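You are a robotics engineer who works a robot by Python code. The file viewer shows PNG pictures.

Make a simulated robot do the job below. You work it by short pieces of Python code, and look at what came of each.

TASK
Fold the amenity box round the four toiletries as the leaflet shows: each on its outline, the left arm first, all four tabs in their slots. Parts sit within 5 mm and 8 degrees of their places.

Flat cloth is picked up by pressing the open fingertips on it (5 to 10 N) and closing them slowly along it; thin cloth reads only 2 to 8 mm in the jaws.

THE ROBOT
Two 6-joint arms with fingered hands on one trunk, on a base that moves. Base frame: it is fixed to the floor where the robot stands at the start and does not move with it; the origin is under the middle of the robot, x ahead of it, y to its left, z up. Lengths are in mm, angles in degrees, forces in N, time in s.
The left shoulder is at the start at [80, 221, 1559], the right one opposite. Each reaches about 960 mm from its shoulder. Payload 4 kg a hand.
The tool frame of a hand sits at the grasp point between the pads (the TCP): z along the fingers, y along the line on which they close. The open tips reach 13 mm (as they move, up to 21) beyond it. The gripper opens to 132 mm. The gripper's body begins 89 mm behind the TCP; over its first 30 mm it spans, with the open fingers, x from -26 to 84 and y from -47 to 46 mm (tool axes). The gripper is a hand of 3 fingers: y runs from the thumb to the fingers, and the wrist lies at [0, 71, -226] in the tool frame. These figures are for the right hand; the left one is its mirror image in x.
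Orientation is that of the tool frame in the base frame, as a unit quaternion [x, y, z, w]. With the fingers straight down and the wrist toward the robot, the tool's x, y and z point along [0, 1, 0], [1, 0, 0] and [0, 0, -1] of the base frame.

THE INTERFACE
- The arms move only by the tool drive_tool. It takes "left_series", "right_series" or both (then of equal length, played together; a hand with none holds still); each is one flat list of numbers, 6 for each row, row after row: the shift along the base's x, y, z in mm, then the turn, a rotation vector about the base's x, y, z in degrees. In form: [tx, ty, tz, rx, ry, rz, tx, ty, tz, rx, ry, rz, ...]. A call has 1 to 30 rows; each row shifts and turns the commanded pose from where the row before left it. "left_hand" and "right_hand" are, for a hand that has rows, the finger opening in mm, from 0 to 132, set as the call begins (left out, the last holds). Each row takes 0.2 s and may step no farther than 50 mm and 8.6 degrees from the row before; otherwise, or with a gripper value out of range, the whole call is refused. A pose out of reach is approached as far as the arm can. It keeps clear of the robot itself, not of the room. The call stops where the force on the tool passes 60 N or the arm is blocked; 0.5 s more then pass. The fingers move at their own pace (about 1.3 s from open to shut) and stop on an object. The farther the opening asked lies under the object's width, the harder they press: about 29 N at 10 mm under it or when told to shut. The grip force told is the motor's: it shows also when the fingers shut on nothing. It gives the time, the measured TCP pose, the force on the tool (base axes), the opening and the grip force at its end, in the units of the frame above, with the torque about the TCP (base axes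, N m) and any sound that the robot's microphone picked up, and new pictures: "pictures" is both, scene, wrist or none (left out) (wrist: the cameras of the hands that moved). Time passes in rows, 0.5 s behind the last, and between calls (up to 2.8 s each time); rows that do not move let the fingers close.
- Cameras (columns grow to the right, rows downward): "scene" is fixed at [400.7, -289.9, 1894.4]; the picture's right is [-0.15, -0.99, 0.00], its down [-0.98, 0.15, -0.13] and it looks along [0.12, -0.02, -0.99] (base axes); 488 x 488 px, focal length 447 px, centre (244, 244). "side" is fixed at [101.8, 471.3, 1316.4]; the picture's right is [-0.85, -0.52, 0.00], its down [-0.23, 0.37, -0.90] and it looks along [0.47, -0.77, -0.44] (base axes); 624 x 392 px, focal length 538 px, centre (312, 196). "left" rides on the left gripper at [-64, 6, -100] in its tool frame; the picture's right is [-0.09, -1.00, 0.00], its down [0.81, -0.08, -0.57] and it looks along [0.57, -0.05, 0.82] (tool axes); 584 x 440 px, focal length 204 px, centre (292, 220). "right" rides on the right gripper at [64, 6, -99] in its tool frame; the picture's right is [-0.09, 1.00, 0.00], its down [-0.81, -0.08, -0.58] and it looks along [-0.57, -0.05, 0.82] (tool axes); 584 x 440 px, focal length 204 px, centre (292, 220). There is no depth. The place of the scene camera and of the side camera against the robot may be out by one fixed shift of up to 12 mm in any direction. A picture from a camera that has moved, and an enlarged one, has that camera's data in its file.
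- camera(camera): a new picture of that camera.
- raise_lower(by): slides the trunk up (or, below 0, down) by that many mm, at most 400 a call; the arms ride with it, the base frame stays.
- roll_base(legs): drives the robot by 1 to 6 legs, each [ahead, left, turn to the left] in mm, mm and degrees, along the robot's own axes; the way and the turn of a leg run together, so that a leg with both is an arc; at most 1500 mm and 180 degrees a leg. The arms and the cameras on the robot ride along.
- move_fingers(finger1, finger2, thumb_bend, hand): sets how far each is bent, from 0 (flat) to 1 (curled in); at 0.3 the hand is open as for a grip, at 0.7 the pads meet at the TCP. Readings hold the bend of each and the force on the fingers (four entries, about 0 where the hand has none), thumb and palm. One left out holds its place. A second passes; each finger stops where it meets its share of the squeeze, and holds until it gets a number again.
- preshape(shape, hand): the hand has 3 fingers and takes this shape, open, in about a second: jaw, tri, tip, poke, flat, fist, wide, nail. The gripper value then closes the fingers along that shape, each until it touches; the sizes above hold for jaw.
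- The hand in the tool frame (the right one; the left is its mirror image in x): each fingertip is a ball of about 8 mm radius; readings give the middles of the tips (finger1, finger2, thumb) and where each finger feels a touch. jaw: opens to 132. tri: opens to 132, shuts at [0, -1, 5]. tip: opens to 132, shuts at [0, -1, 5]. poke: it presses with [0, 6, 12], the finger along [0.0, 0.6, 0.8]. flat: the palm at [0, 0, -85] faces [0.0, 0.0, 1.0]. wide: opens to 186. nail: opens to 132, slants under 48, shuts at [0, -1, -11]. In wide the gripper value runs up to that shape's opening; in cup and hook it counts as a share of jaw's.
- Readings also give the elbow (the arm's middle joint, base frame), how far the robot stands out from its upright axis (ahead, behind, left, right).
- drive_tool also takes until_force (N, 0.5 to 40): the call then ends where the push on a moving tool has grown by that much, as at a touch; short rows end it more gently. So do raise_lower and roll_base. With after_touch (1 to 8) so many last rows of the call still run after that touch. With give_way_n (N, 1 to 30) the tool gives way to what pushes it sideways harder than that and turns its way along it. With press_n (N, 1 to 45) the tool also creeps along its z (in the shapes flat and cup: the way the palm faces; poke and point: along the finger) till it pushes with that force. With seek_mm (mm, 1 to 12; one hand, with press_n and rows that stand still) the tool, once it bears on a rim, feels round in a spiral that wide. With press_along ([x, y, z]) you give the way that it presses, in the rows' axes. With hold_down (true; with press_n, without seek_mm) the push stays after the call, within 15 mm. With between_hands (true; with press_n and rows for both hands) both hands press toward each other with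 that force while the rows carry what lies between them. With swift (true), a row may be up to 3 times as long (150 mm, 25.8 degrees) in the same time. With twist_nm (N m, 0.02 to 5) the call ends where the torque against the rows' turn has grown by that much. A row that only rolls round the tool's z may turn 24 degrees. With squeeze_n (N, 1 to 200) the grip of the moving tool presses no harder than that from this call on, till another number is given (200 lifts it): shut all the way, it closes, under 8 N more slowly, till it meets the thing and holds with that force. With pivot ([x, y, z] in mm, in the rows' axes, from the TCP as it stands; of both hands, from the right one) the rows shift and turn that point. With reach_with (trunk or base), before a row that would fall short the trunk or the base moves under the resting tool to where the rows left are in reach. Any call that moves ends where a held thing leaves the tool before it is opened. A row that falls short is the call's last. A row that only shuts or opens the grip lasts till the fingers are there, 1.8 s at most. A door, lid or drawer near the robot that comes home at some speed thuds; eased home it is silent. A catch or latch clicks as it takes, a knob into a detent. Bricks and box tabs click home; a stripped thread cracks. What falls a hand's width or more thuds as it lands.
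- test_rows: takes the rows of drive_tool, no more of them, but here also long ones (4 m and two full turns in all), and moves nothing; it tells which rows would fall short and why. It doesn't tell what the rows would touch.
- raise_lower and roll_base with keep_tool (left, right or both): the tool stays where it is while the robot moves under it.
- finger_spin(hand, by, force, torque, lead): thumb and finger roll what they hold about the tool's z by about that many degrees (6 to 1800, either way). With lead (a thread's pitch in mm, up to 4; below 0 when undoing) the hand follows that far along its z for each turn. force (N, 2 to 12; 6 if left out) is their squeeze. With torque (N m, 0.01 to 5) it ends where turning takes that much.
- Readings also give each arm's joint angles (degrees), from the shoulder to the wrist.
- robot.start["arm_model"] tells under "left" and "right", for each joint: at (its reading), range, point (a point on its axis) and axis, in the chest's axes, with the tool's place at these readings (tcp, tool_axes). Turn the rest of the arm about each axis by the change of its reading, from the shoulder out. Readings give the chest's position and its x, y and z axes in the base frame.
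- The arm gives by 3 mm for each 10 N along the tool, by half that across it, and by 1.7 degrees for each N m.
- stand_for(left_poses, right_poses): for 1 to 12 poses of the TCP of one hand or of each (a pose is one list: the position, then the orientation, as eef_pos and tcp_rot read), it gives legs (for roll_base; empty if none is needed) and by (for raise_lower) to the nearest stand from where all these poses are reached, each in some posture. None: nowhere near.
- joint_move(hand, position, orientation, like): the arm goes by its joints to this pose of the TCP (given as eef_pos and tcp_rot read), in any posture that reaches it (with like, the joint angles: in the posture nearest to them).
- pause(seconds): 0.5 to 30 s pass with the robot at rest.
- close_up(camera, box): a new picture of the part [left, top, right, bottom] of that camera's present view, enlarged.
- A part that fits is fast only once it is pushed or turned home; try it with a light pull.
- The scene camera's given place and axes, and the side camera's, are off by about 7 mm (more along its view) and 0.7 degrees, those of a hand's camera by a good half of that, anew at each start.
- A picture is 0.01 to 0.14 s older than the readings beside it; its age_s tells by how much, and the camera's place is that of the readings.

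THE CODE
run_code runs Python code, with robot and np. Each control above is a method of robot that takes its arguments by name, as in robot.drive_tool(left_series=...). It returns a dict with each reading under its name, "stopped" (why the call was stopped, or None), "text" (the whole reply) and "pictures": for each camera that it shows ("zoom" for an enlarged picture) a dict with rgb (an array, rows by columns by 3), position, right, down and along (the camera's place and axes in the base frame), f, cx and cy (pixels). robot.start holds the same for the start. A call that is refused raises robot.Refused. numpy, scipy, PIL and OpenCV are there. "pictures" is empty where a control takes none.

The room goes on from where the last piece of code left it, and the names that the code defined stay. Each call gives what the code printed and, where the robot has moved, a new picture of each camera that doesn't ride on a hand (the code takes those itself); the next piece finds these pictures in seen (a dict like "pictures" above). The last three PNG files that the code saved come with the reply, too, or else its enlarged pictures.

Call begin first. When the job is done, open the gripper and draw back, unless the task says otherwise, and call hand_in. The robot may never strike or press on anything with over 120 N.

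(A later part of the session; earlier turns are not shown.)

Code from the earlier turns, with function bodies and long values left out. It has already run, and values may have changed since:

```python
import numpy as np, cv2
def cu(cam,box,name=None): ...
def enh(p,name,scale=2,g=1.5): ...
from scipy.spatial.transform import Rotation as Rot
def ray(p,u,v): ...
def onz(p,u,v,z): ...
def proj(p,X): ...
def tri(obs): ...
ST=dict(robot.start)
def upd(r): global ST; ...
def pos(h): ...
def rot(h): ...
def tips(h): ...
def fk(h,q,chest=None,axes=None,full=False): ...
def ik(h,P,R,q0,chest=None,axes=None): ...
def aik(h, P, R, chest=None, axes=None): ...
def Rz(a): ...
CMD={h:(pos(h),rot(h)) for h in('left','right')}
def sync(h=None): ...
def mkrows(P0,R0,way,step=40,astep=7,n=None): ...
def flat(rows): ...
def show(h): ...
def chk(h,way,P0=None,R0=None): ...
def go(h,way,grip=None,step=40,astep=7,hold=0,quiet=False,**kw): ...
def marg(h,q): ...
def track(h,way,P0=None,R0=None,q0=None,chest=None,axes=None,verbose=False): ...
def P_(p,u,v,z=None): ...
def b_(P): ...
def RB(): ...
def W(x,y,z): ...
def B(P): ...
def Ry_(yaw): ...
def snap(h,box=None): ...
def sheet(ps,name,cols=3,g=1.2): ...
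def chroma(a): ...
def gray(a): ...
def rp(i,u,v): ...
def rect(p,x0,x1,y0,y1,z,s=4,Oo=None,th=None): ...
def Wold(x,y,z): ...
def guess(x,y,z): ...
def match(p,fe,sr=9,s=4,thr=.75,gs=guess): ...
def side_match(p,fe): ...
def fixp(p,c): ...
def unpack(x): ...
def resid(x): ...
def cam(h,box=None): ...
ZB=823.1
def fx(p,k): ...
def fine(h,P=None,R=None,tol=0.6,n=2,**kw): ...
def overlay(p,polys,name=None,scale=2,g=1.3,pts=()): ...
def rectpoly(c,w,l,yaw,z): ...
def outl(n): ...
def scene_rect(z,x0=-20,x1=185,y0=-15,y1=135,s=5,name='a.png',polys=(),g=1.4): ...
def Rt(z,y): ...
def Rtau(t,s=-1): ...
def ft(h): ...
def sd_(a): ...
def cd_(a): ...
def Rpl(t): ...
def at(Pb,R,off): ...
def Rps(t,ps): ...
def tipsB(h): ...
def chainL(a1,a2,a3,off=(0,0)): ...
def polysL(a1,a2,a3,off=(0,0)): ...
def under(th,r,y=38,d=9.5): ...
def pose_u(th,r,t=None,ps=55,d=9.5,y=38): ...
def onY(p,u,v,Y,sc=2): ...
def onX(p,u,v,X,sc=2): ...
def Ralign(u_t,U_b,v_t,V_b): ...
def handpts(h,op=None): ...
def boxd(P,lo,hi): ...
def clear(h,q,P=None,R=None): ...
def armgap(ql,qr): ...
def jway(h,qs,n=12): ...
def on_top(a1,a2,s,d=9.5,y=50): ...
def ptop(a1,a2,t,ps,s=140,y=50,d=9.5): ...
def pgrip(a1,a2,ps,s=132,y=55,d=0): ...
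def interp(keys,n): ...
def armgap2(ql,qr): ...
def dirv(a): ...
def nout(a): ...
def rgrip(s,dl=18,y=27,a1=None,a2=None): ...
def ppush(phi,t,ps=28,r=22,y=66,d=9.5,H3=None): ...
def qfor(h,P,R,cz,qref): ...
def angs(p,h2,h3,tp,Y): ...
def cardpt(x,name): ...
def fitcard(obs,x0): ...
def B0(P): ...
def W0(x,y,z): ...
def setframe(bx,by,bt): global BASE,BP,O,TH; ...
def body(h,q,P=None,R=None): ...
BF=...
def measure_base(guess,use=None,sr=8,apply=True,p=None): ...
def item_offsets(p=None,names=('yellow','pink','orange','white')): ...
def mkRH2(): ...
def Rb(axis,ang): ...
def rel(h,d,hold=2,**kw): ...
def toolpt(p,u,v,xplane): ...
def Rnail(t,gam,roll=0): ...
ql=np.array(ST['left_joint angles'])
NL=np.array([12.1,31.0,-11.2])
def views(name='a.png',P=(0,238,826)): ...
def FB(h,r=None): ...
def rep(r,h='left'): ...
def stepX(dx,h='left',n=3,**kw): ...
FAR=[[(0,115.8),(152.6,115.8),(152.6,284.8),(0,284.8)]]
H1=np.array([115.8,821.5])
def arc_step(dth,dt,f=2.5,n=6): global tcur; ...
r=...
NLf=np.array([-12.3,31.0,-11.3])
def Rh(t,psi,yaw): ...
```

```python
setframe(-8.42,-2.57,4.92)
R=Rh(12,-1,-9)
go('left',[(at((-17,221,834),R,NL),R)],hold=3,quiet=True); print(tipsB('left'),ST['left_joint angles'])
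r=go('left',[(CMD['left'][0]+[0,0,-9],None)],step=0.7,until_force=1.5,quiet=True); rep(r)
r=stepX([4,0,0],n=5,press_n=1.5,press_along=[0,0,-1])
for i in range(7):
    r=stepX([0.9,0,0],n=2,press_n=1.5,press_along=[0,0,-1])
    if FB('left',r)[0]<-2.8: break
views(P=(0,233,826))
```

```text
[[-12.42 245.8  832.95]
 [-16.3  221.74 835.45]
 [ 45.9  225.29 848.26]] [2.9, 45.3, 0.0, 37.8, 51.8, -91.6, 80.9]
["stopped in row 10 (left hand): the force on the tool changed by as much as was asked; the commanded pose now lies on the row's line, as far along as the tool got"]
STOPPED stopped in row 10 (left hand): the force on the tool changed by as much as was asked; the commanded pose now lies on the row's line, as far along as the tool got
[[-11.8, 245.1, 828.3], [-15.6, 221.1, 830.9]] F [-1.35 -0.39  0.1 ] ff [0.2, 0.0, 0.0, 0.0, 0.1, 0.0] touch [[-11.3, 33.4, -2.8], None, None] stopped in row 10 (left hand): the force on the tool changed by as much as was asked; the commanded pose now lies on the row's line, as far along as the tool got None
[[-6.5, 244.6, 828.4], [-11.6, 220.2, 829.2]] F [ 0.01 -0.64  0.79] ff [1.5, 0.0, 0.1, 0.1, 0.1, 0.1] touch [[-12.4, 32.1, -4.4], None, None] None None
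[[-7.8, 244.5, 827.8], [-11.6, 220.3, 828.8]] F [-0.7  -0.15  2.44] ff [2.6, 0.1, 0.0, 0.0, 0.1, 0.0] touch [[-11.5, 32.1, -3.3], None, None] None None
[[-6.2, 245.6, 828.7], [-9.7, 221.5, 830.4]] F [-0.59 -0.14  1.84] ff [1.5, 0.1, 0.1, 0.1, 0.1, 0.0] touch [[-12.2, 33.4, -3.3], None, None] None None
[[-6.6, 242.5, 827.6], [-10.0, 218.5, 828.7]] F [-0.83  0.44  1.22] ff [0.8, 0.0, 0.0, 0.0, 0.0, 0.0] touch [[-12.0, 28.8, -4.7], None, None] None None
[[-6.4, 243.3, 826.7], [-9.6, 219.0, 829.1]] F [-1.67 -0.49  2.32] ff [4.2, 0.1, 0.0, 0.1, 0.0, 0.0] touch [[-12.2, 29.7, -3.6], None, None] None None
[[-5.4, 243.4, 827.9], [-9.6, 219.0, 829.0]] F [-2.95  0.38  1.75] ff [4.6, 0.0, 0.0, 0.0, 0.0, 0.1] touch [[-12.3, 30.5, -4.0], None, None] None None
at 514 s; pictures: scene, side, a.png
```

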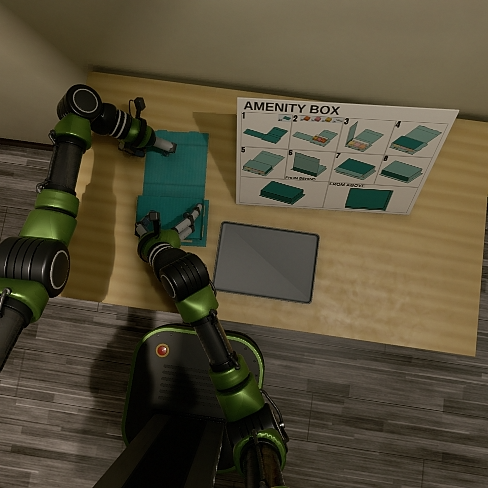

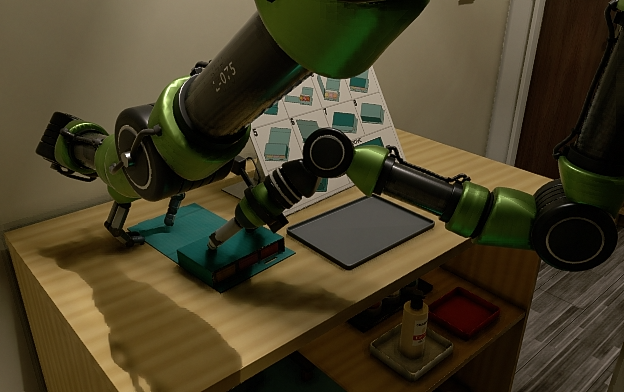

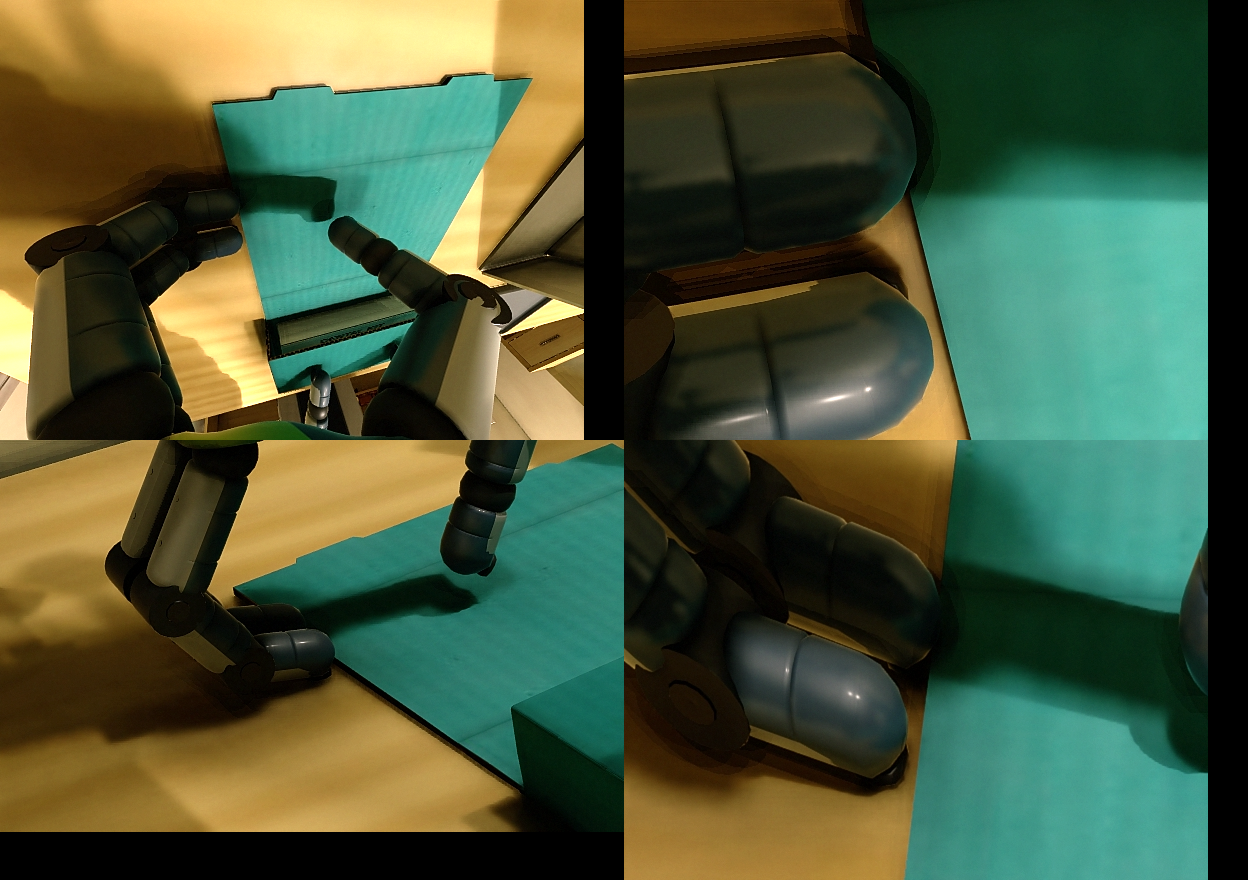

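```python
def mv(d=(0,0,0),rx=0,ry=0,rz=0,piv=None,n=4,hold=3,h='left',**kw):
    piv=NL if piv is None else piv
    P,R=CMD[h]; c=P+R.apply(piv)+RB().apply(d)
    R2=Rb([0,0,1],rz)*Rb([1,0,0],rx)*Rb([0,1,0],ry)*R
    way=[]
    dv=(R2*R.inv()).as_rotvec()
    for s in np.linspace(0,1,n+1)[1:]:
        Rs=Rot.from_rotvec(dv*s)*R; way.append((P+R.apply(piv)+RB().apply(d)*s-Rs.apply(piv),Rs))
    rows,P2,R2=mkrows(P,R,way,n=1)
    r=upd(robot.drive_tool(**{h+'_series':flat(rows+[[0]*6]*hold)},**kw))
    if r['stopped'] or 'press_n' in kw: sync(h)
    else: CMD[h]=(P2,R2)
    rep(r,h); return r
r=mv((0.5,0,-0.2),rx=5,n=5)
r=mv((0.5 if FB('left',r)[0]>-3.2 else 0,0,-0.3),rx=5,n=5)
views(P=(0,233,826))
```

```text
[[-4.6, 243.4, 830.6], [-8.7, 218.9, 829.7]] F [-3.31 -0.38 -0.39] ff [4.9, 0.0, 0.1, 0.0, 0.0, 0.1] touch [[-14.1, 26.9, -5.0], None, None] None None
[[-4.1, 244.5, 832.9], [-8.3, 220.2, 829.7]] F [-3.8   0.54 -0.17] ff [6.4, 0.0, 0.0, 0.1, 0.0, 0.0] touch [[-13.3, 27.8, -5.0], None, None] None None
at 517 s; pictures: scene, side, a.png
```

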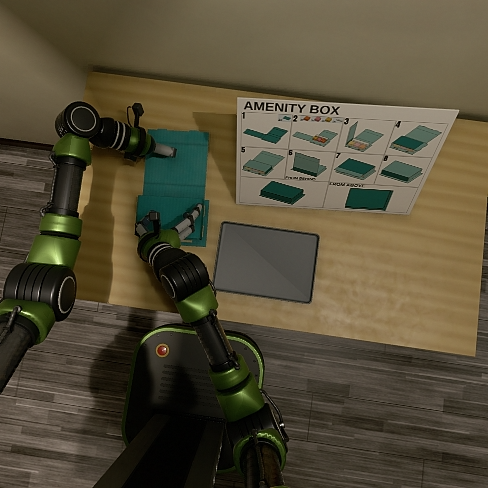

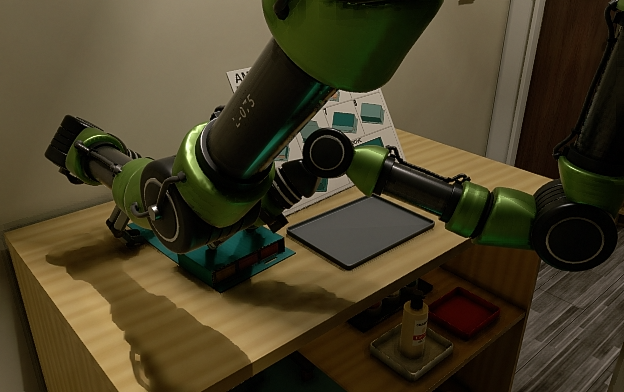

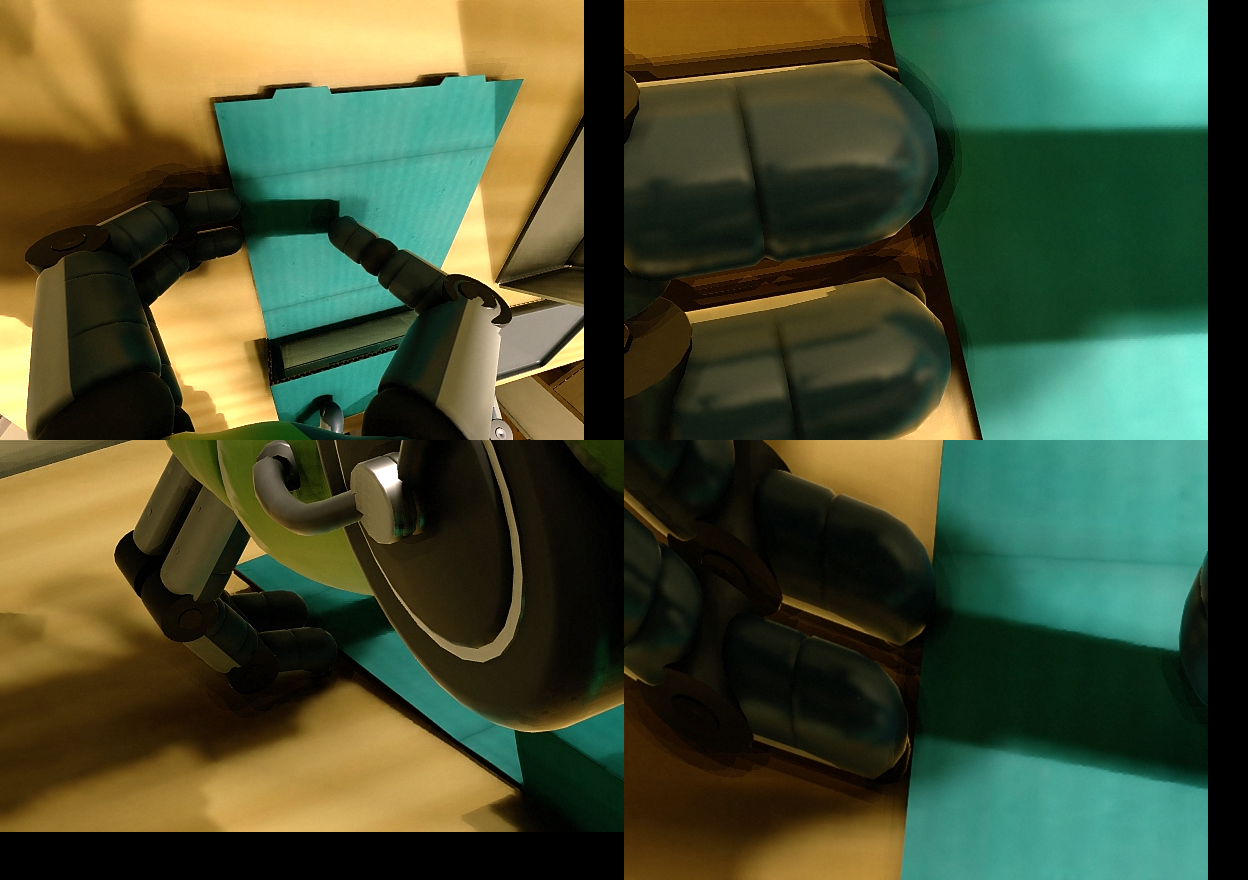

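```python
r=mv((0,0,-0.5),rx=6,n=6)
for i in range(4):
    r=mv((0,0,0),rz=2.5,piv=NLf,n=3)
    if ST['left_finger forces'][1]>1.8 or FB('left',r)[0]>-1: break
views(P=(0,233,828))
```

```text
[[-4.2, 244.2, 834.2], [-7.2, 221.3, 827.7]] F [-3.33 -0.1   1.27] ff [5.8, 3.1, 0.0, 0.0, 0.1, 0.1] touch [[-14.2, 26.1, -5.3], [16.3, 27.0, -2.9], None] None None
[[-4.6, 244.0, 834.6], [-7.8, 220.0, 827.4]] F [-1.7  -0.39  2.37] ff [5.4, 3.4, 0.1, 0.1, 0.0, 0.0] touch [[-14.1, 25.8, -5.3], [16.2, 26.5, -1.7], None] None None
at 521 s; pictures: scene, side, a.png
```

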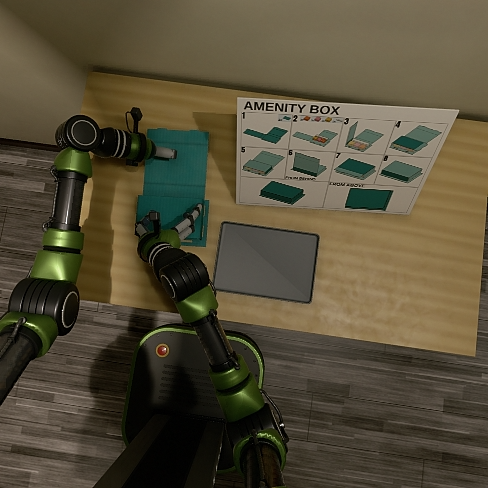

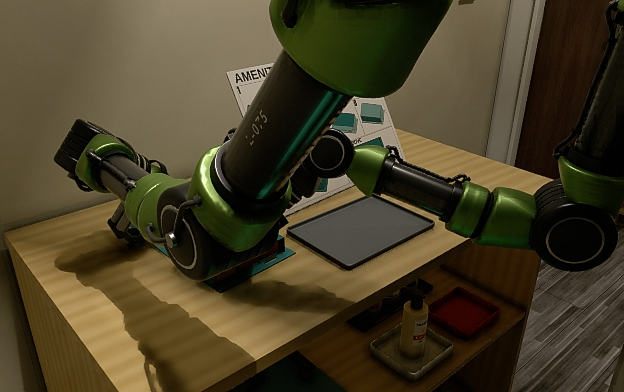

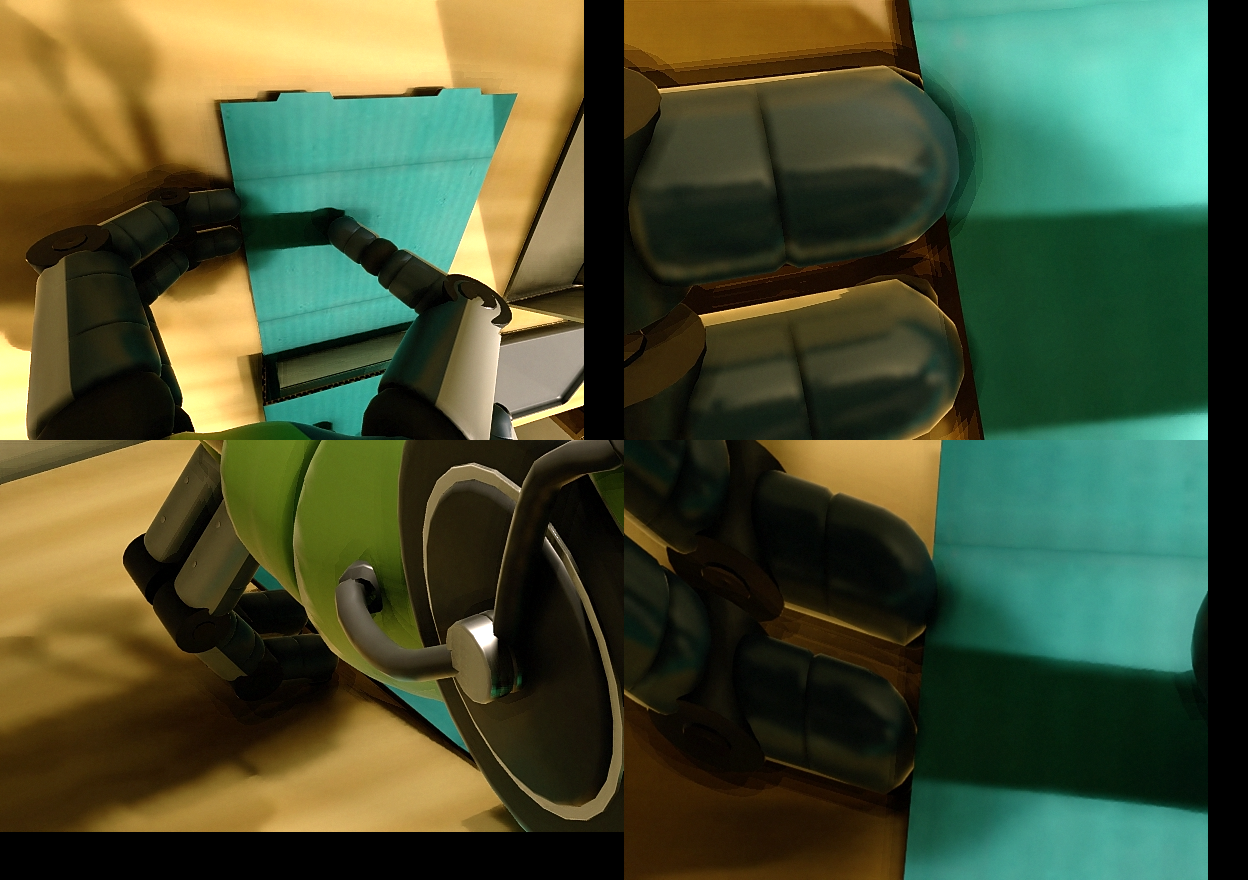

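```python
r=mv((0,0,0.9),rz=2.5,piv=NLf,n=4)
r=mv((0,0,0.3),rz=2.5,piv=NLf,n=3)
views(P=(0,233,828))
```

```text
[[-3.3, 243.6, 833.7], [-5.6, 220.0, 827.6]] F [-2.69 -0.13  1.32] ff [2.0, 1.7, 0.0, 0.1, 0.1, 0.0] touch [[-16.6, 27.3, -3.2], [14.7, 27.1, -3.3], None] None None
[[-2.9, 243.1, 834.7], [-4.2, 219.2, 828.4]] F [-2.85  0.37  0.1 ] ff [1.1, 1.7, 0.0, 0.0, 0.0, 0.1] touch [[-14.1, 27.8, -1.6], [13.0, 25.0, -6.8], None] None None
at 524 s; pictures: scene, side, a.png
```

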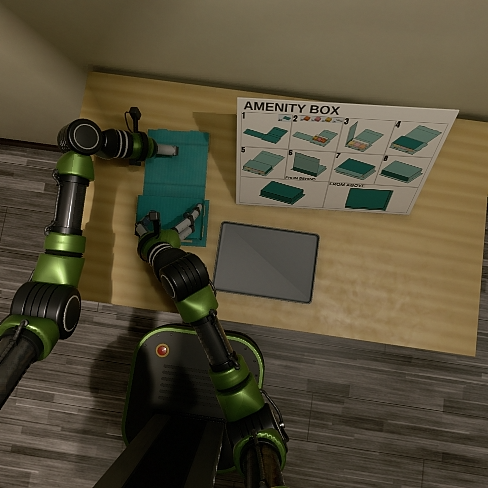

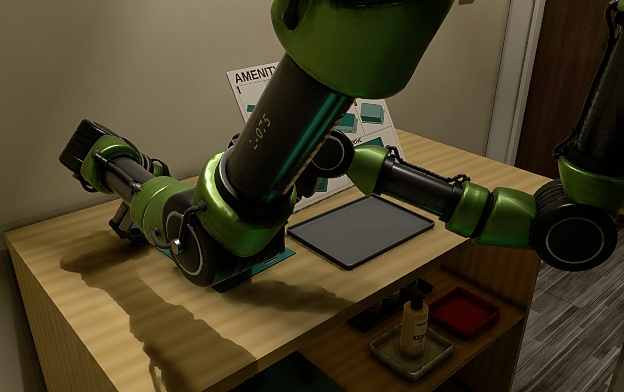

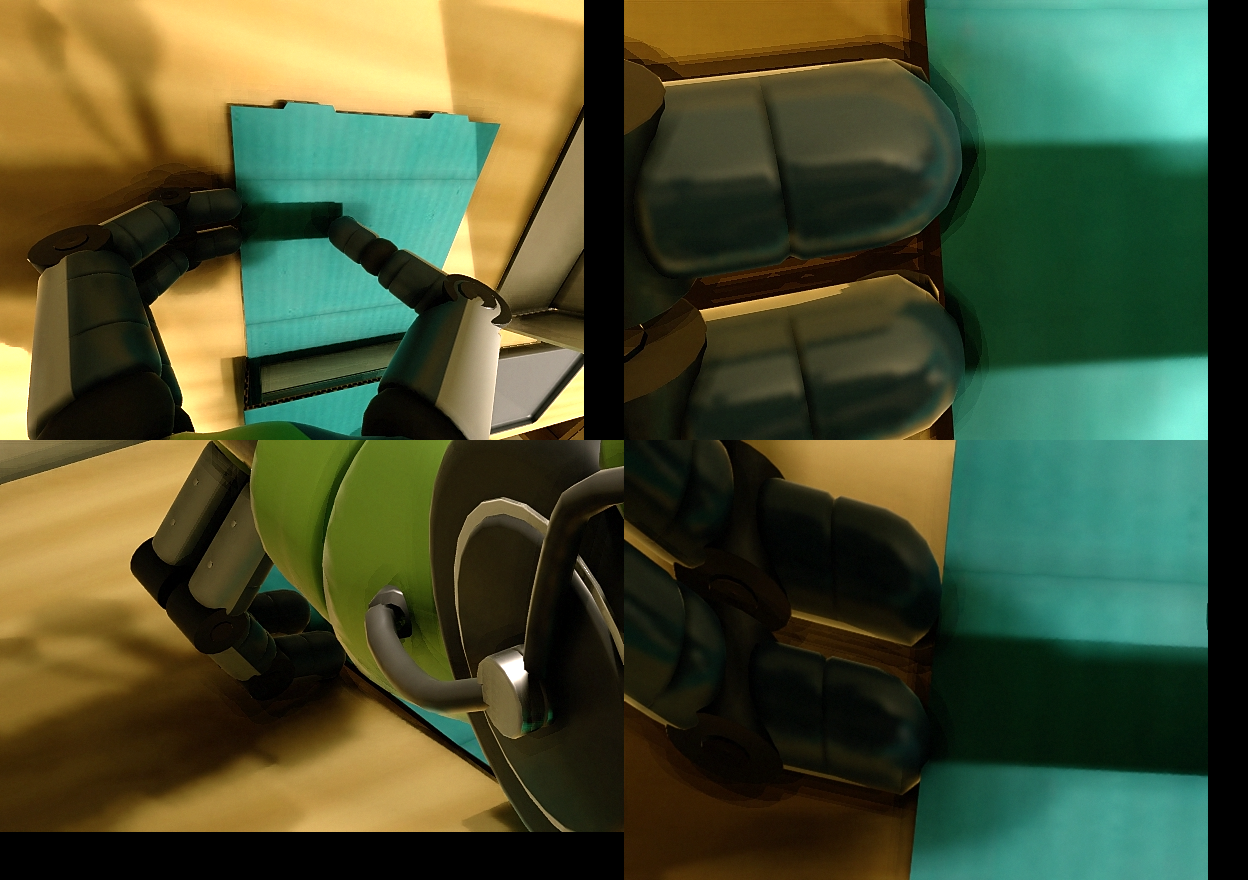

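```python
r=mv((0.0,0,3.5),ry=-10,rz=4,n=6)
if FB('left',r)[0]<-1:
    r=mv((0.3 if FB('left',r)[0]>-2.5 else -0.2,-0.2,4),ry=-10,rz=3,n=6)
views(P=(0,233,834))
```

```text
[[-7.9, 244.6, 838.2], [-5.6, 220.6, 832.4]] F [-0.93 -0.23  0.25] ff [0.1, 1.0, 0.1, 0.0, 0.0, 0.0] touch [None, [16.3, 27.5, -1.8], None] None None
at 526 s; pictures: scene, side, a.png
```

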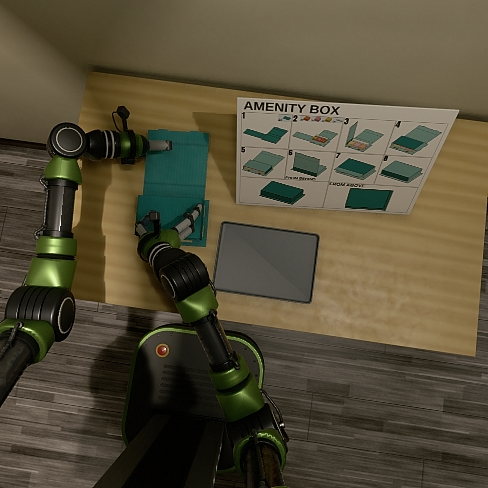

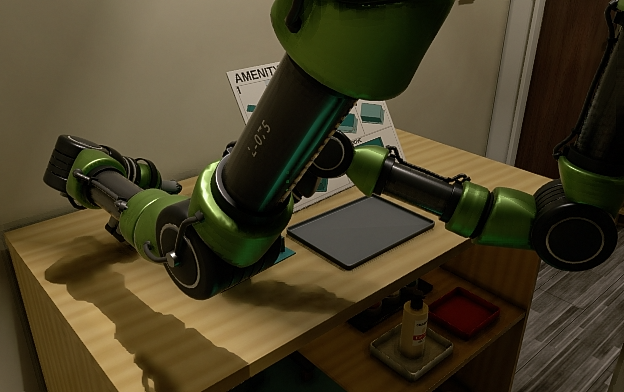

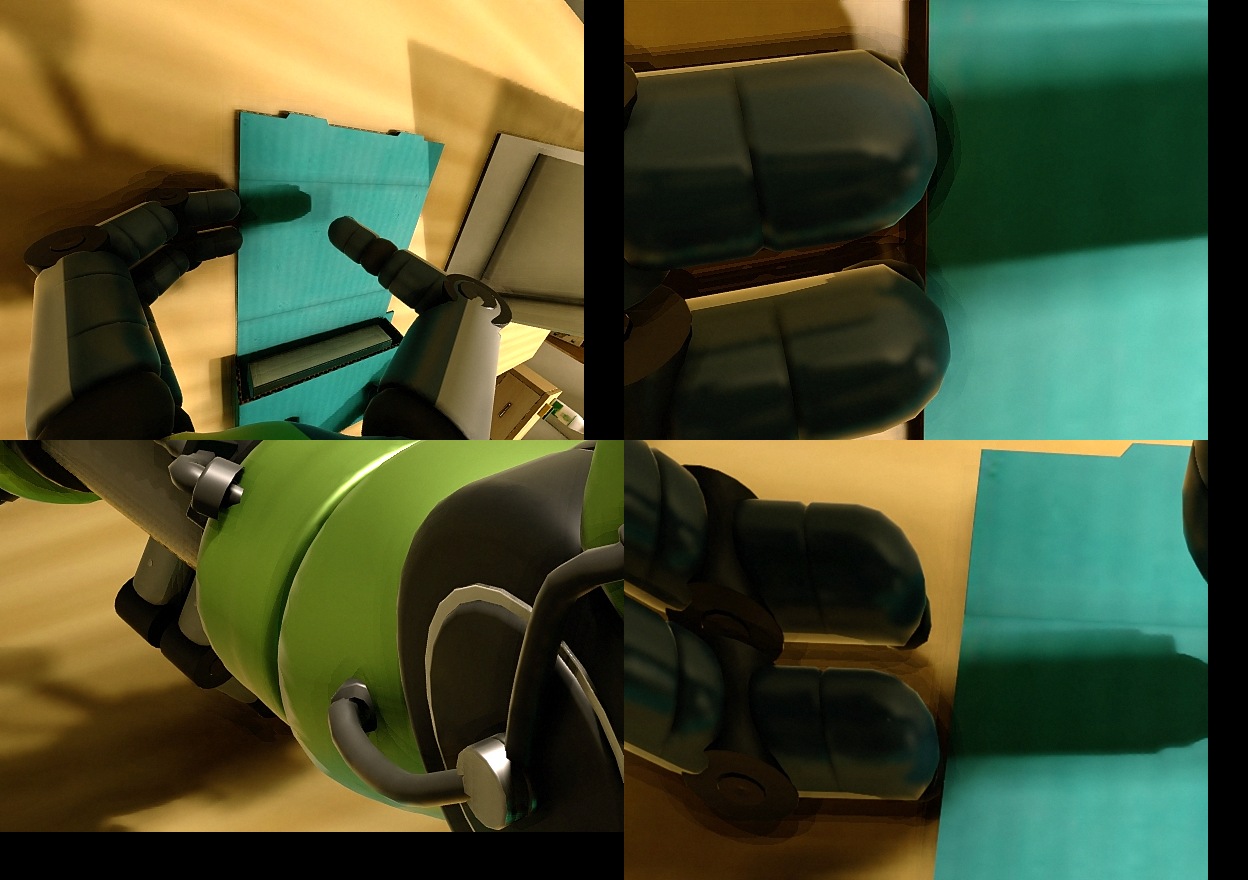

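```python
rel('left',[-10,0,3],hold=0); rel('left',[0,0,45],hold=1)
R=Rh(0,12,0)
go('left',[(W(76,222,905),R)],hold=2)
upd(robot.preshape(shape='wide',hand='left')); print(ST['left_fingertips'],ST['left_bend'],ST['left_finger_gap'])
for g in(170,150):
    upd(robot.drive_tool(left_series=[0]*6*4,left_hand=g)); print(g,ST['left_fingertips'],ST['left_bend'],ST['left_finger_gap'])
x=measure_base(BP,apply=False,use=['NR','FR','sN2b','FendR','FendL'])
print(tipsB('right'),ST['right_force'])
p=cam('left'); overlay(p,[[W(0,115.8,ZB),W(152.6,115.8,ZB),W(152.6,284.8,ZB),W(0,284.8,ZB)]],'a.png')
```

```text
left pos [ 786.6 -158.3  904.5] F [-0.1, 0.6, -0.3] gap 45.9 gf 0.0 q [-7.9, 32.3, 0.0, 76.2, 36.2, -87.4, 103.9]
[[-11.6, 100.5, -10.6], [11.6, 98.5, -10.8], [-0.8, -101.7, -12.8]] [0.04, 0.05, 0.21] 183.3
170 [[-11.8, 93.2, -6.9], [12.2, 90.3, -6.4], [0.0, -94.0, -9.8]] [0.12, 0.14, 0.32] 169.0
150 [[-11.8, 82.7, 0.0], [12.3, 82.9, 0.6], [-0.3, -83.5, -0.8]] [0.22, 0.22, 0.31] 152.1
base [-8.35 -1.97  4.67] n 4 res 1.48 {'NR': ([0.0, -0.2], 1.0), 'FR': ([0.8, -0.4], 1.0), 'sN2b': ([0.2, -0.0], 0.99), 'FendL': ([4.0, 8.0], 0.42), 'FendR': ([1.4, 1.4], 0.99)}
[[148.34  88.   882.26]
 [117.39  67.92 862.49]
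 [ 39.25  66.95 864.81]] [-0.5, 0.8, 14.9]
at 532 s; pictures: scene, side, a.png
```

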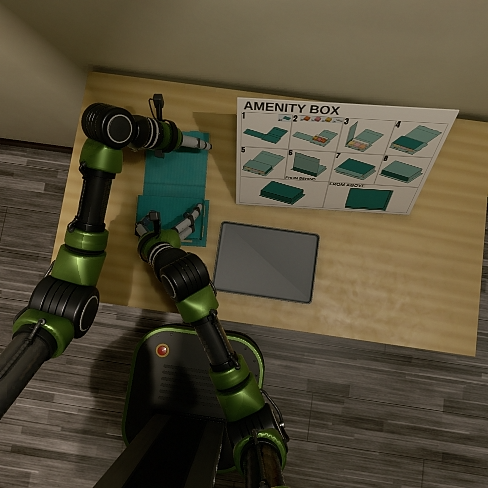

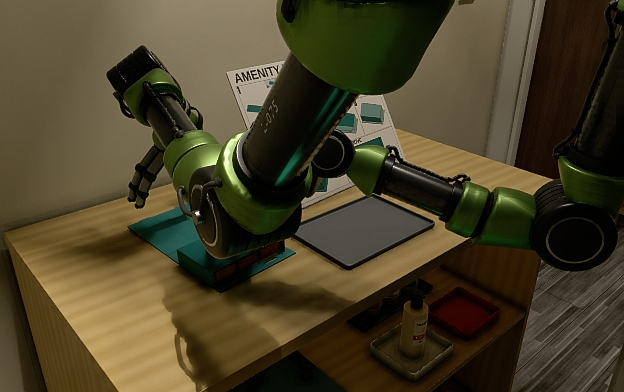

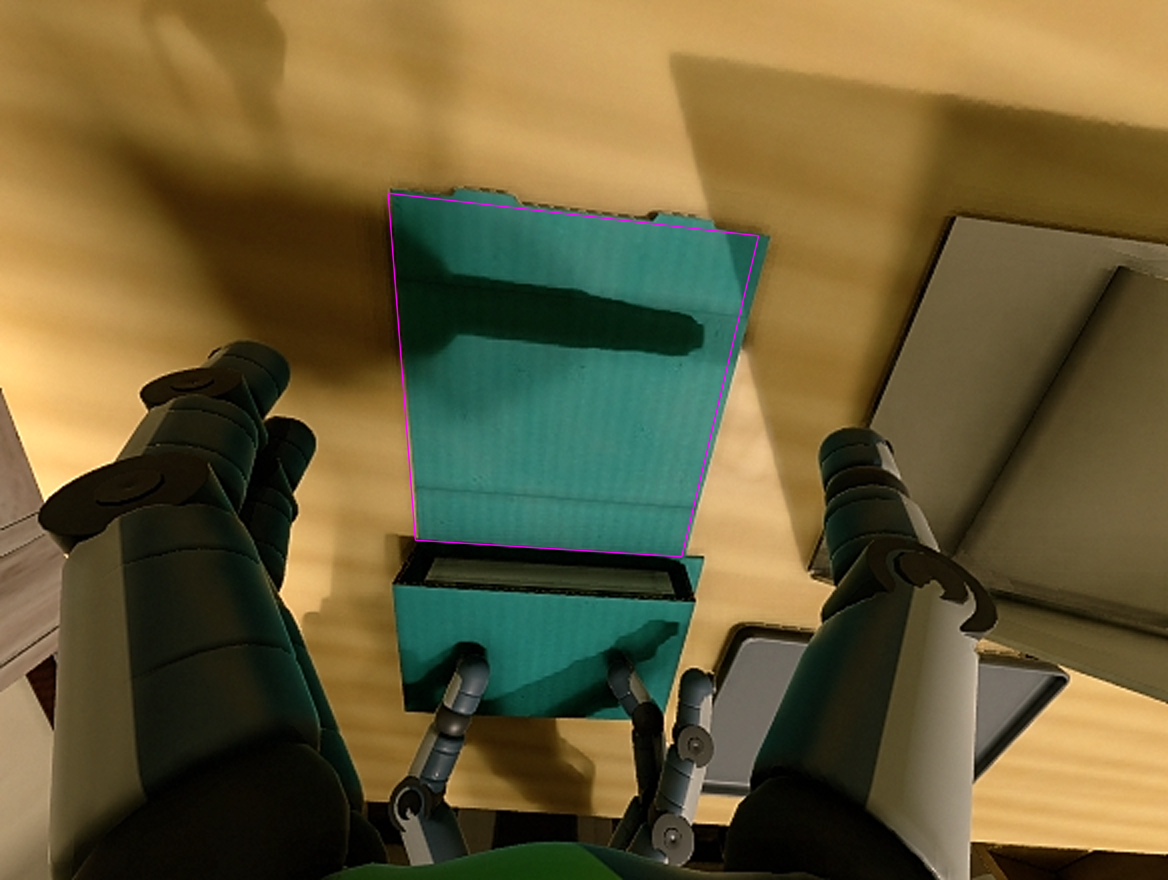

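```python
setframe(-8.4,-2.0,4.6)
for b in(0.1,0.15,0.2,0.25,0.3):
    upd(robot.move_fingers(finger1=0.0,finger2=b,thumb_bend=b,hand='left')); print(b,ST['left_fingertips'],ST['left_bend'],ST['left_shape'])
# far-arm model
def chainF(a1,a2,a3):
    p=np.array([115.8,ZB-1.5]); pts=[p]; a=0
    for L,d in((33.9,a1),(102.5,a2),(32.6,a3),(3.1,0)):
        a+=d; p=p+L*np.array([cd_(a),sd_(a)]); pts.append(p)
    return np.array(pts)
def polysF(a1,a2,a3,off=0):
    c=chainF(a1,a2,a3); w=lambda i,x: W(x+off,c[i,0],c[i,1])
    return [[w(i,0),w(i+1,0),w(i+1,152.6),w(i,152.6)] for i in range(3)]+[[w(3,a),w(4,a+1.5),w(4,b-1.5),w(3,b)] for a,b in((23.5,49),(103.5,129))]
ps=[overlay(cam('left'),polysF(2,0,0),scale=1),overlay(cam('right'),polysF(2,0,0),scale=1)]
sheet(ps,'a.png',cols=2,g=1)
```

```text
0.1 [[-11.3, 102.4, -12.5], [11.5, 93.9, -5.4], [0.2, -94.5, -8.2]] [0.01, 0.11, 0.15] fingers
0.15 [[-11.3, 102.4, -12.5], [12.1, 89.6, -3.1], [0.3, -89.9, -3.4]] [0.01, 0.15, 0.03] fingers
0.2 [[-11.3, 102.4, -12.5], [12.4, 85.5, 0.4], [-0.5, -85.3, -0.8]] [0.01, 0.19, 0.21] fingers
0.25 [[-11.3, 102.4, -12.5], [12.4, 78.9, 2.4], [-0.4, -80.6, 1.8]] [0.01, 0.25, 0.21] fingers
0.3 [[-11.3, 102.4, -12.5], [11.8, 73.8, 4.5], [-0.2, -75.4, 4.0]] [0.01, 0.3, 0.27] fingers
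at 537 s; pictures: scene, side, a.png
```

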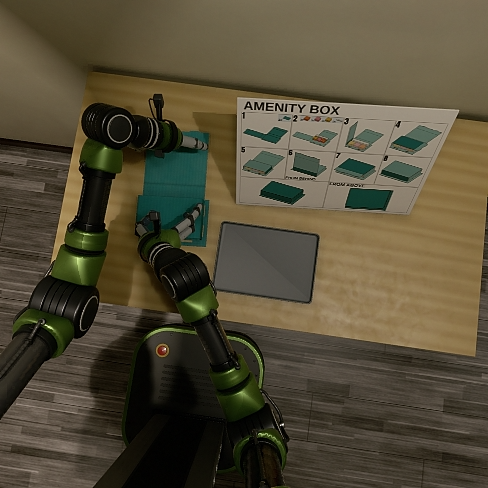

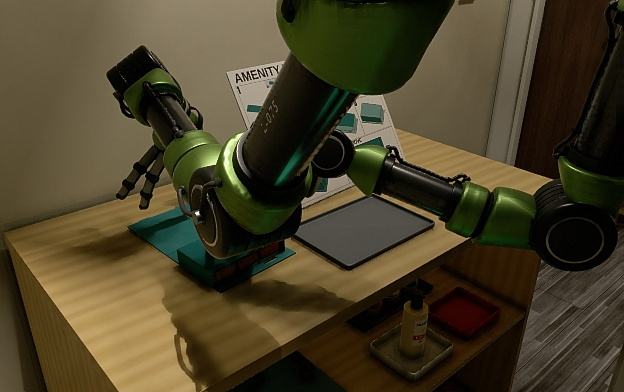

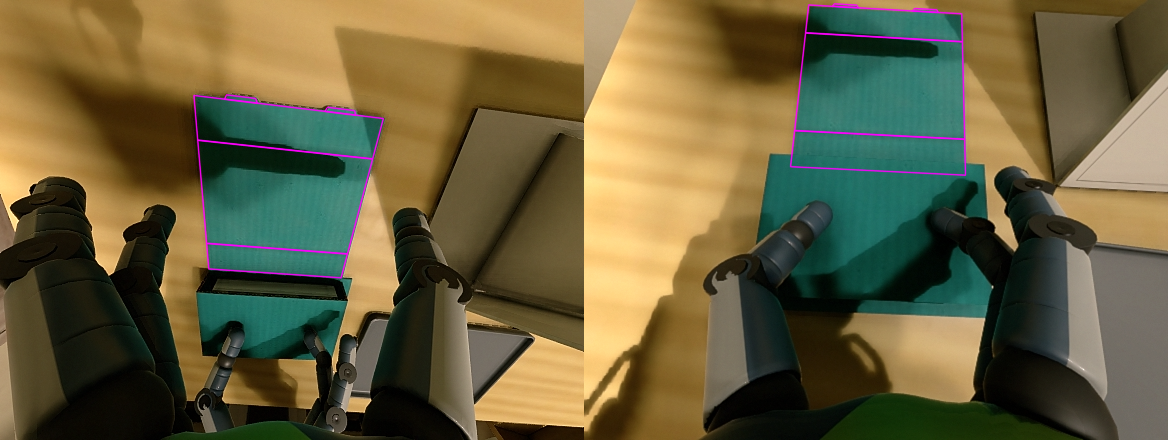

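```python
PF=np.array([12.2,84.3,0.6]); PT=np.array([-0.4,-84.5,-0.3]); PM=(PF+PT)/2
def Rpin(psi): return Ralign(PF-PT,[-168.8,0,-1.3],[0,0,1],[0,sd_(psi),-cd_(psi)])
upd(robot.move_fingers(finger1=0.0,finger2=0.14,thumb_bend=0.14,hand='left')); print(ft('left'))
Rp=Rpin(10)
for th,ps_ in((0,10),(20,10),(40,10),(40,20),(60,20)):
    R=Rpin(ps_); P=at((76.9,115.8+114*cd_(th+3.5),821.5+114*sd_(th+3.5)),R,PM); q,m=qfor('left',P,R,ST['chest position'][2],ql)
    print(th,q.round(),round(m),armgap2(q,np.array(ST['right_joint angles'])),clear('left',q))
go('left',[(at((76.9,229,880),Rp,PM),Rp),(at((76.9,229,842),Rp,PM),Rp)],hold=3,quiet=True); print(tipsB('left'))
p=cam('left'); overlay(p,polysF(1.5,0,0),'a.png',pts=tips('left'))
```

```text
[[-11.3, 102.4, -12.5], [11.9, 89.9, -2.5], [-0.2, -91.0, -5.1]]
0 [ -8.  37.   0.  56.  38. -79.  92.] 36 (51, 15, 10) {'table': 2, 'leaf': 93}
20 [ -8.  35.   0.  65.  38. -85.  97.] 30 (60, 14, 8) {'table': 40, 'leaf': 78}
40 [ -8.  32.   0.  76.  37. -91. 102.] 24 (63, 14, 8) {'table': 73, 'leaf': 64}
40 [ -9.  26.   0.  85.  35. -85.  97.] 30 (48, 15, 8) {'table': 73, 'leaf': 63}
60 [-10.  22.   0.  94.  34. -90. 102.] 25 (40, 8, 10) {'table': 97, 'leaf': 57}
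[[-22.49 253.2  859.86]
 [-11.72 231.2  845.91]
 [169.56 229.13 848.96]]
at 539 s; pictures: scene, side, a.png
```

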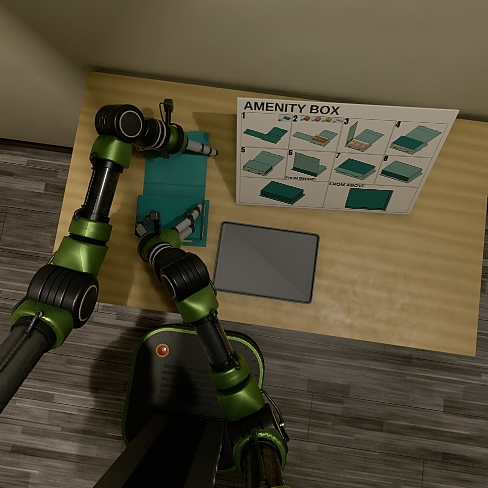

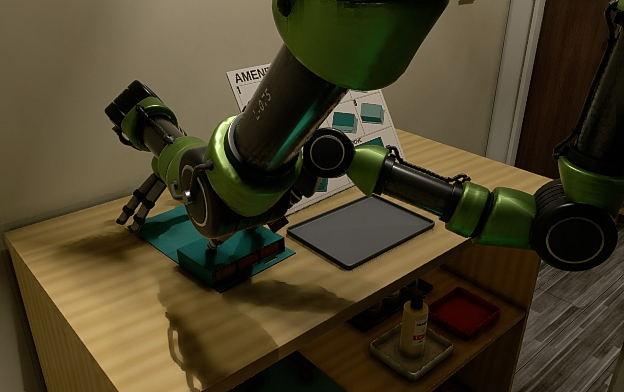

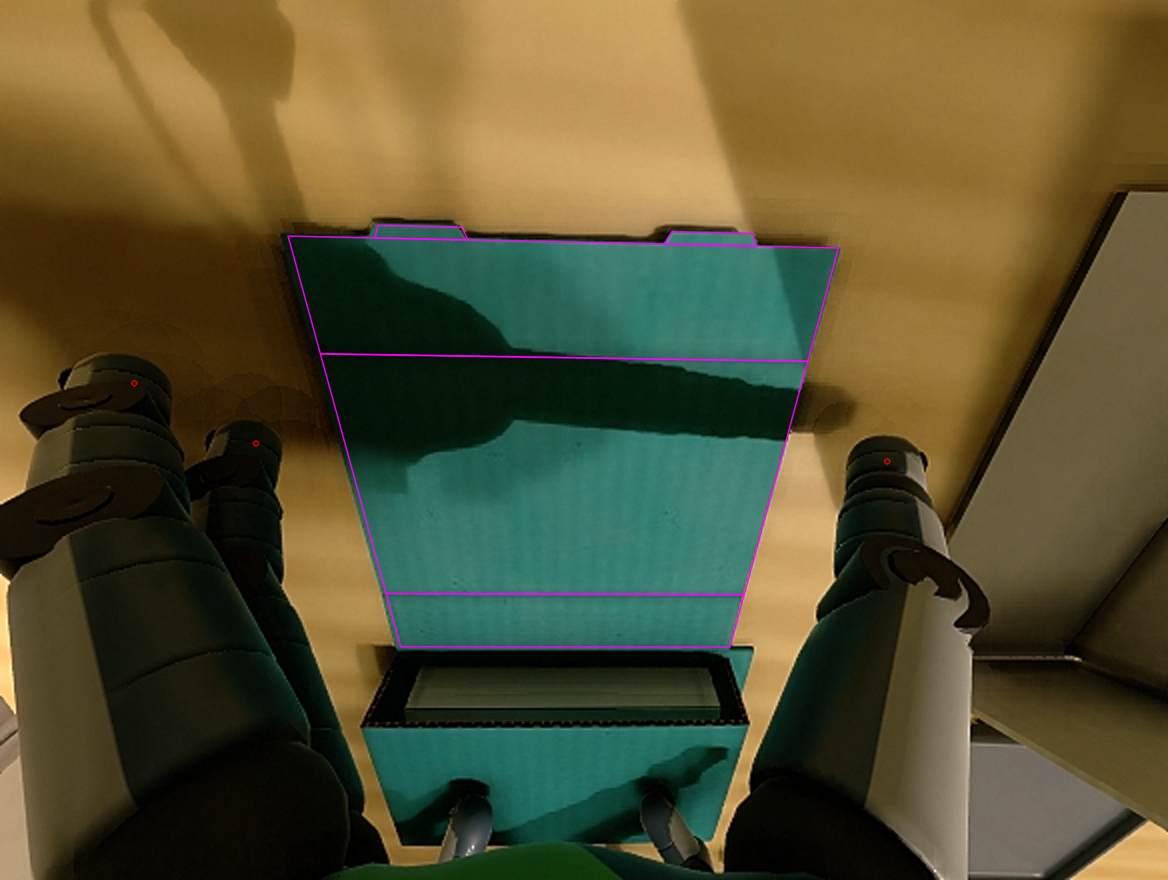

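```python
rel('left',[-2.3,0,-9],hold=3); print(tipsB('left'))
r=go('left',[(CMD['left'][0]+[0,0,-12],None)],step=0.7,until_force=1.5,quiet=True); print(tipsB('left'),ST['left_finger forces'],r.get('left_touch'))
rel('left',[0,0,3.0],hold=3,squeeze_n=10); print(tipsB('left'))
```

```text
[[-24.54 251.32 852.86]
 [-13.78 229.32 838.91]
 [167.51 227.26 841.96]]
["stopped in row 17 (left hand): the force on the tool changed by as much as was asked; the commanded pose now lies on the row's line, as far along as the tool got"]
STOPPED stopped in row 17 (left hand): the force on the tool changed by as much as was asked; the commanded pose now lies on the row's line, as far along as the tool got
[[-24.17 252.21 840.34]
 [-14.23 229.68 826.38]
 [168.7  228.47 828.67]] [0.0, 1.9, 0.0, 0.0, 0.3, 0.0] [None, [13.0, 90.1, 3.8], None]
[[-25.29 252.09 842.01]
 [-15.39 229.52 828.09]
 [166.23 228.05 829.79]]
at 545 s; pictures: scene, side
```

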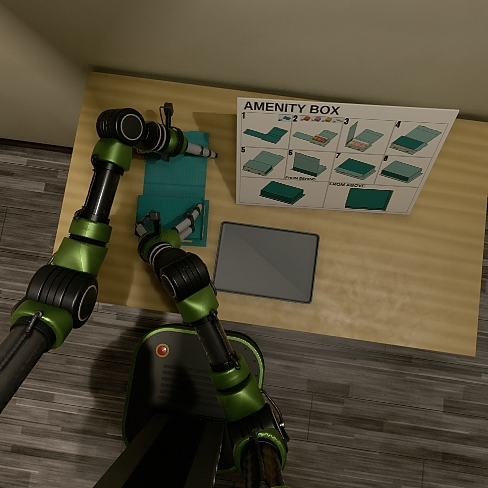

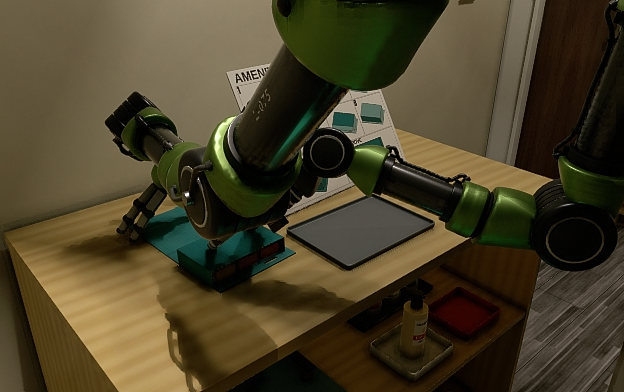

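```python
rel('left',[0.3,0,0.8],hold=2)
r=upd(robot.move_fingers(finger2=0.19,thumb_bend=0.19,hand='left')); sync('left'); print(tipsB('left')[1:],ft('left')[1:],ST['left_finger forces'],r.get('left_touch'),FB('left'))
if max(ST['left_finger forces'])<1.5:
    r=upd(robot.move_fingers(finger2=0.3,thumb_bend=0.3,hand='left')); sync('left'); print(tipsB('left')[1:],ft('left')[1:],ST['left_finger forces'],r.get('left_touch'),RB().inv().apply(ST['left_force']),ST['left_grasp_force'])
p=cam('left'); overlay(p,polysF(1.5,0,0),'a.png',pts=tips('left'),g=1.6)
```

```text
[[-11.48 229.67 826.36]
 [163.26 228.73 827.42]] [[12.1, 87.8, -1.0], [-0.3, -86.5, -1.8]] [0.1, 0.1, 0.1, 0.0, 0.2, 0.0] None [-0.12 -0.1   0.53]
[[ -4.28 230.62 826.48]
 [158.83 229.98 827.46]] [[12.0, 82.9, 1.1], [0.3, -79.8, 1.7]] [0.0, 3.8, 0.0, 0.1, 7.1, 0.1] [None, [12.0, 79.0, 5.1], [1.3, -74.7, 6.7]] [ 3.24 -0.32  3.7 ] 5.7
at 548 s; pictures: scene, side, a.png
```

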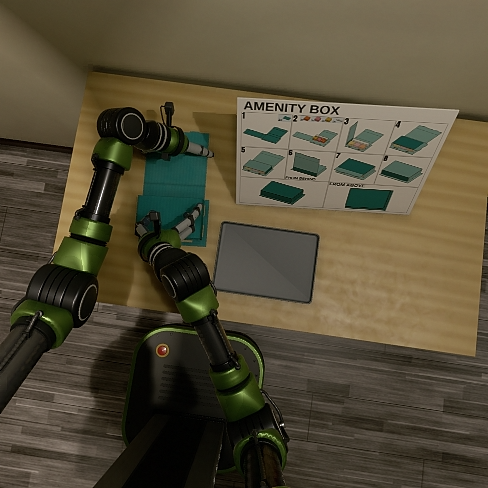

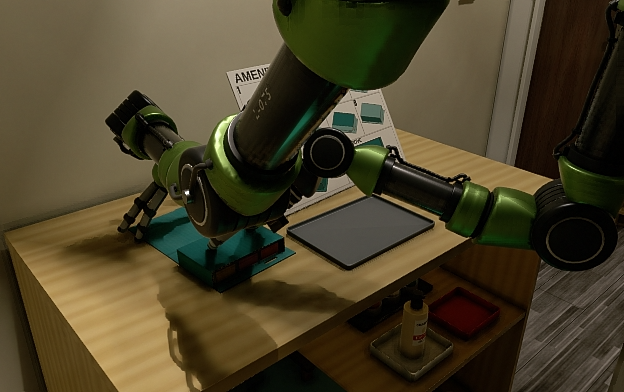

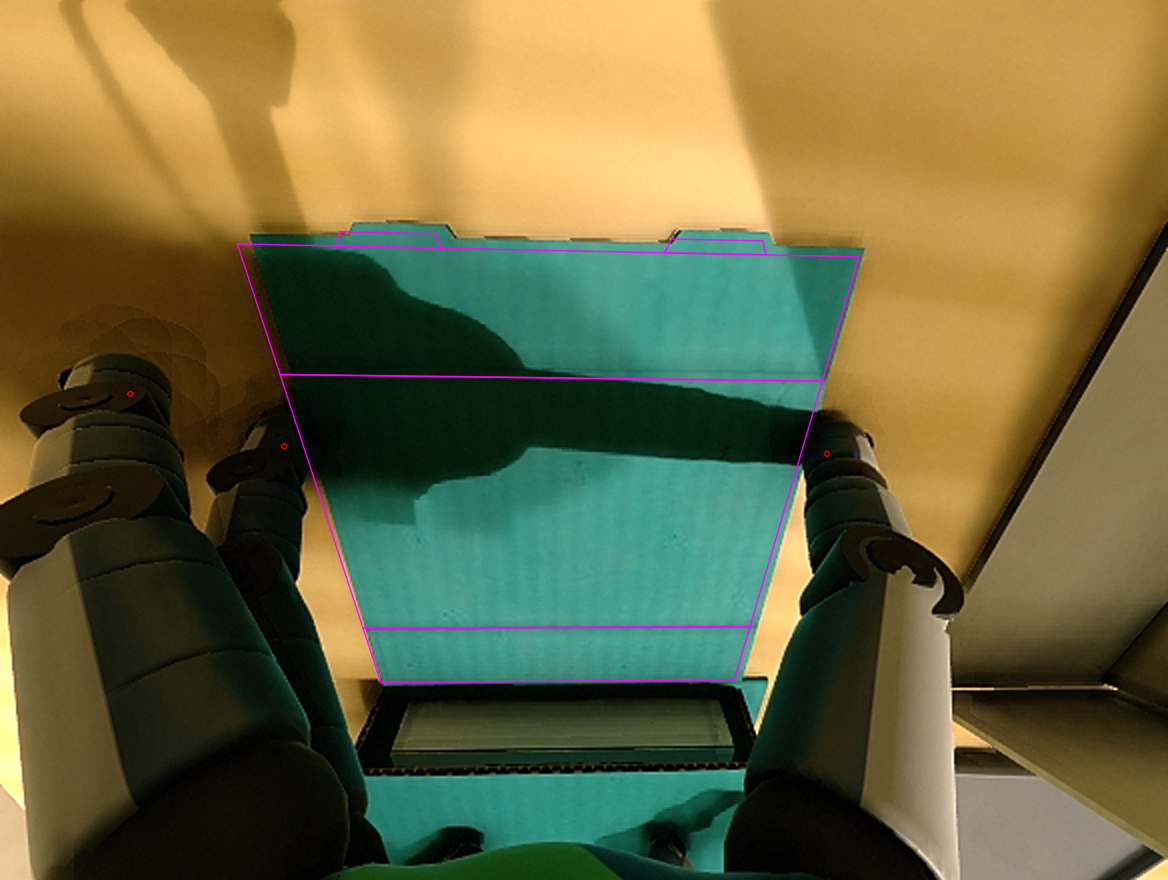

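```python
def rep2(r,h='left'):
    print(tipsB(h)[1:].round(1).tolist(),'F',FB(h,r),'ff',ST[h+'_finger forces'],'touch',r.get(h+'_touch'),r['stopped'],r.get('heard'))
r=rel('left',[0,0,3],hold=3,step=1); rep2(r)
if min(ST['left_finger forces'][1],ST['left_finger forces'][4])>2:
    r=rel('left',[0,-0.4,6],hold=3,step=2); rep2(r)
ps=[overlay(cam('left'),polysF(4,0,0),scale=1,g=1.5),overlay(cam('right'),polysF(4,0,0),scale=1,g=1.5)]
sheet(ps,'a.png',cols=2,g=1)
```

```text
[[-0.9, 231.0, 828.6], [154.8, 231.3, 831.2]] F [1.78 0.21 3.78] ff [0.1, 1.4, 0.0, 0.1, 3.3, 0.0] touch [None, [12.6, 77.3, 8.6], [0.7, -74.1, 10.4]] None None
at 549 s; pictures: scene, side, a.png
```

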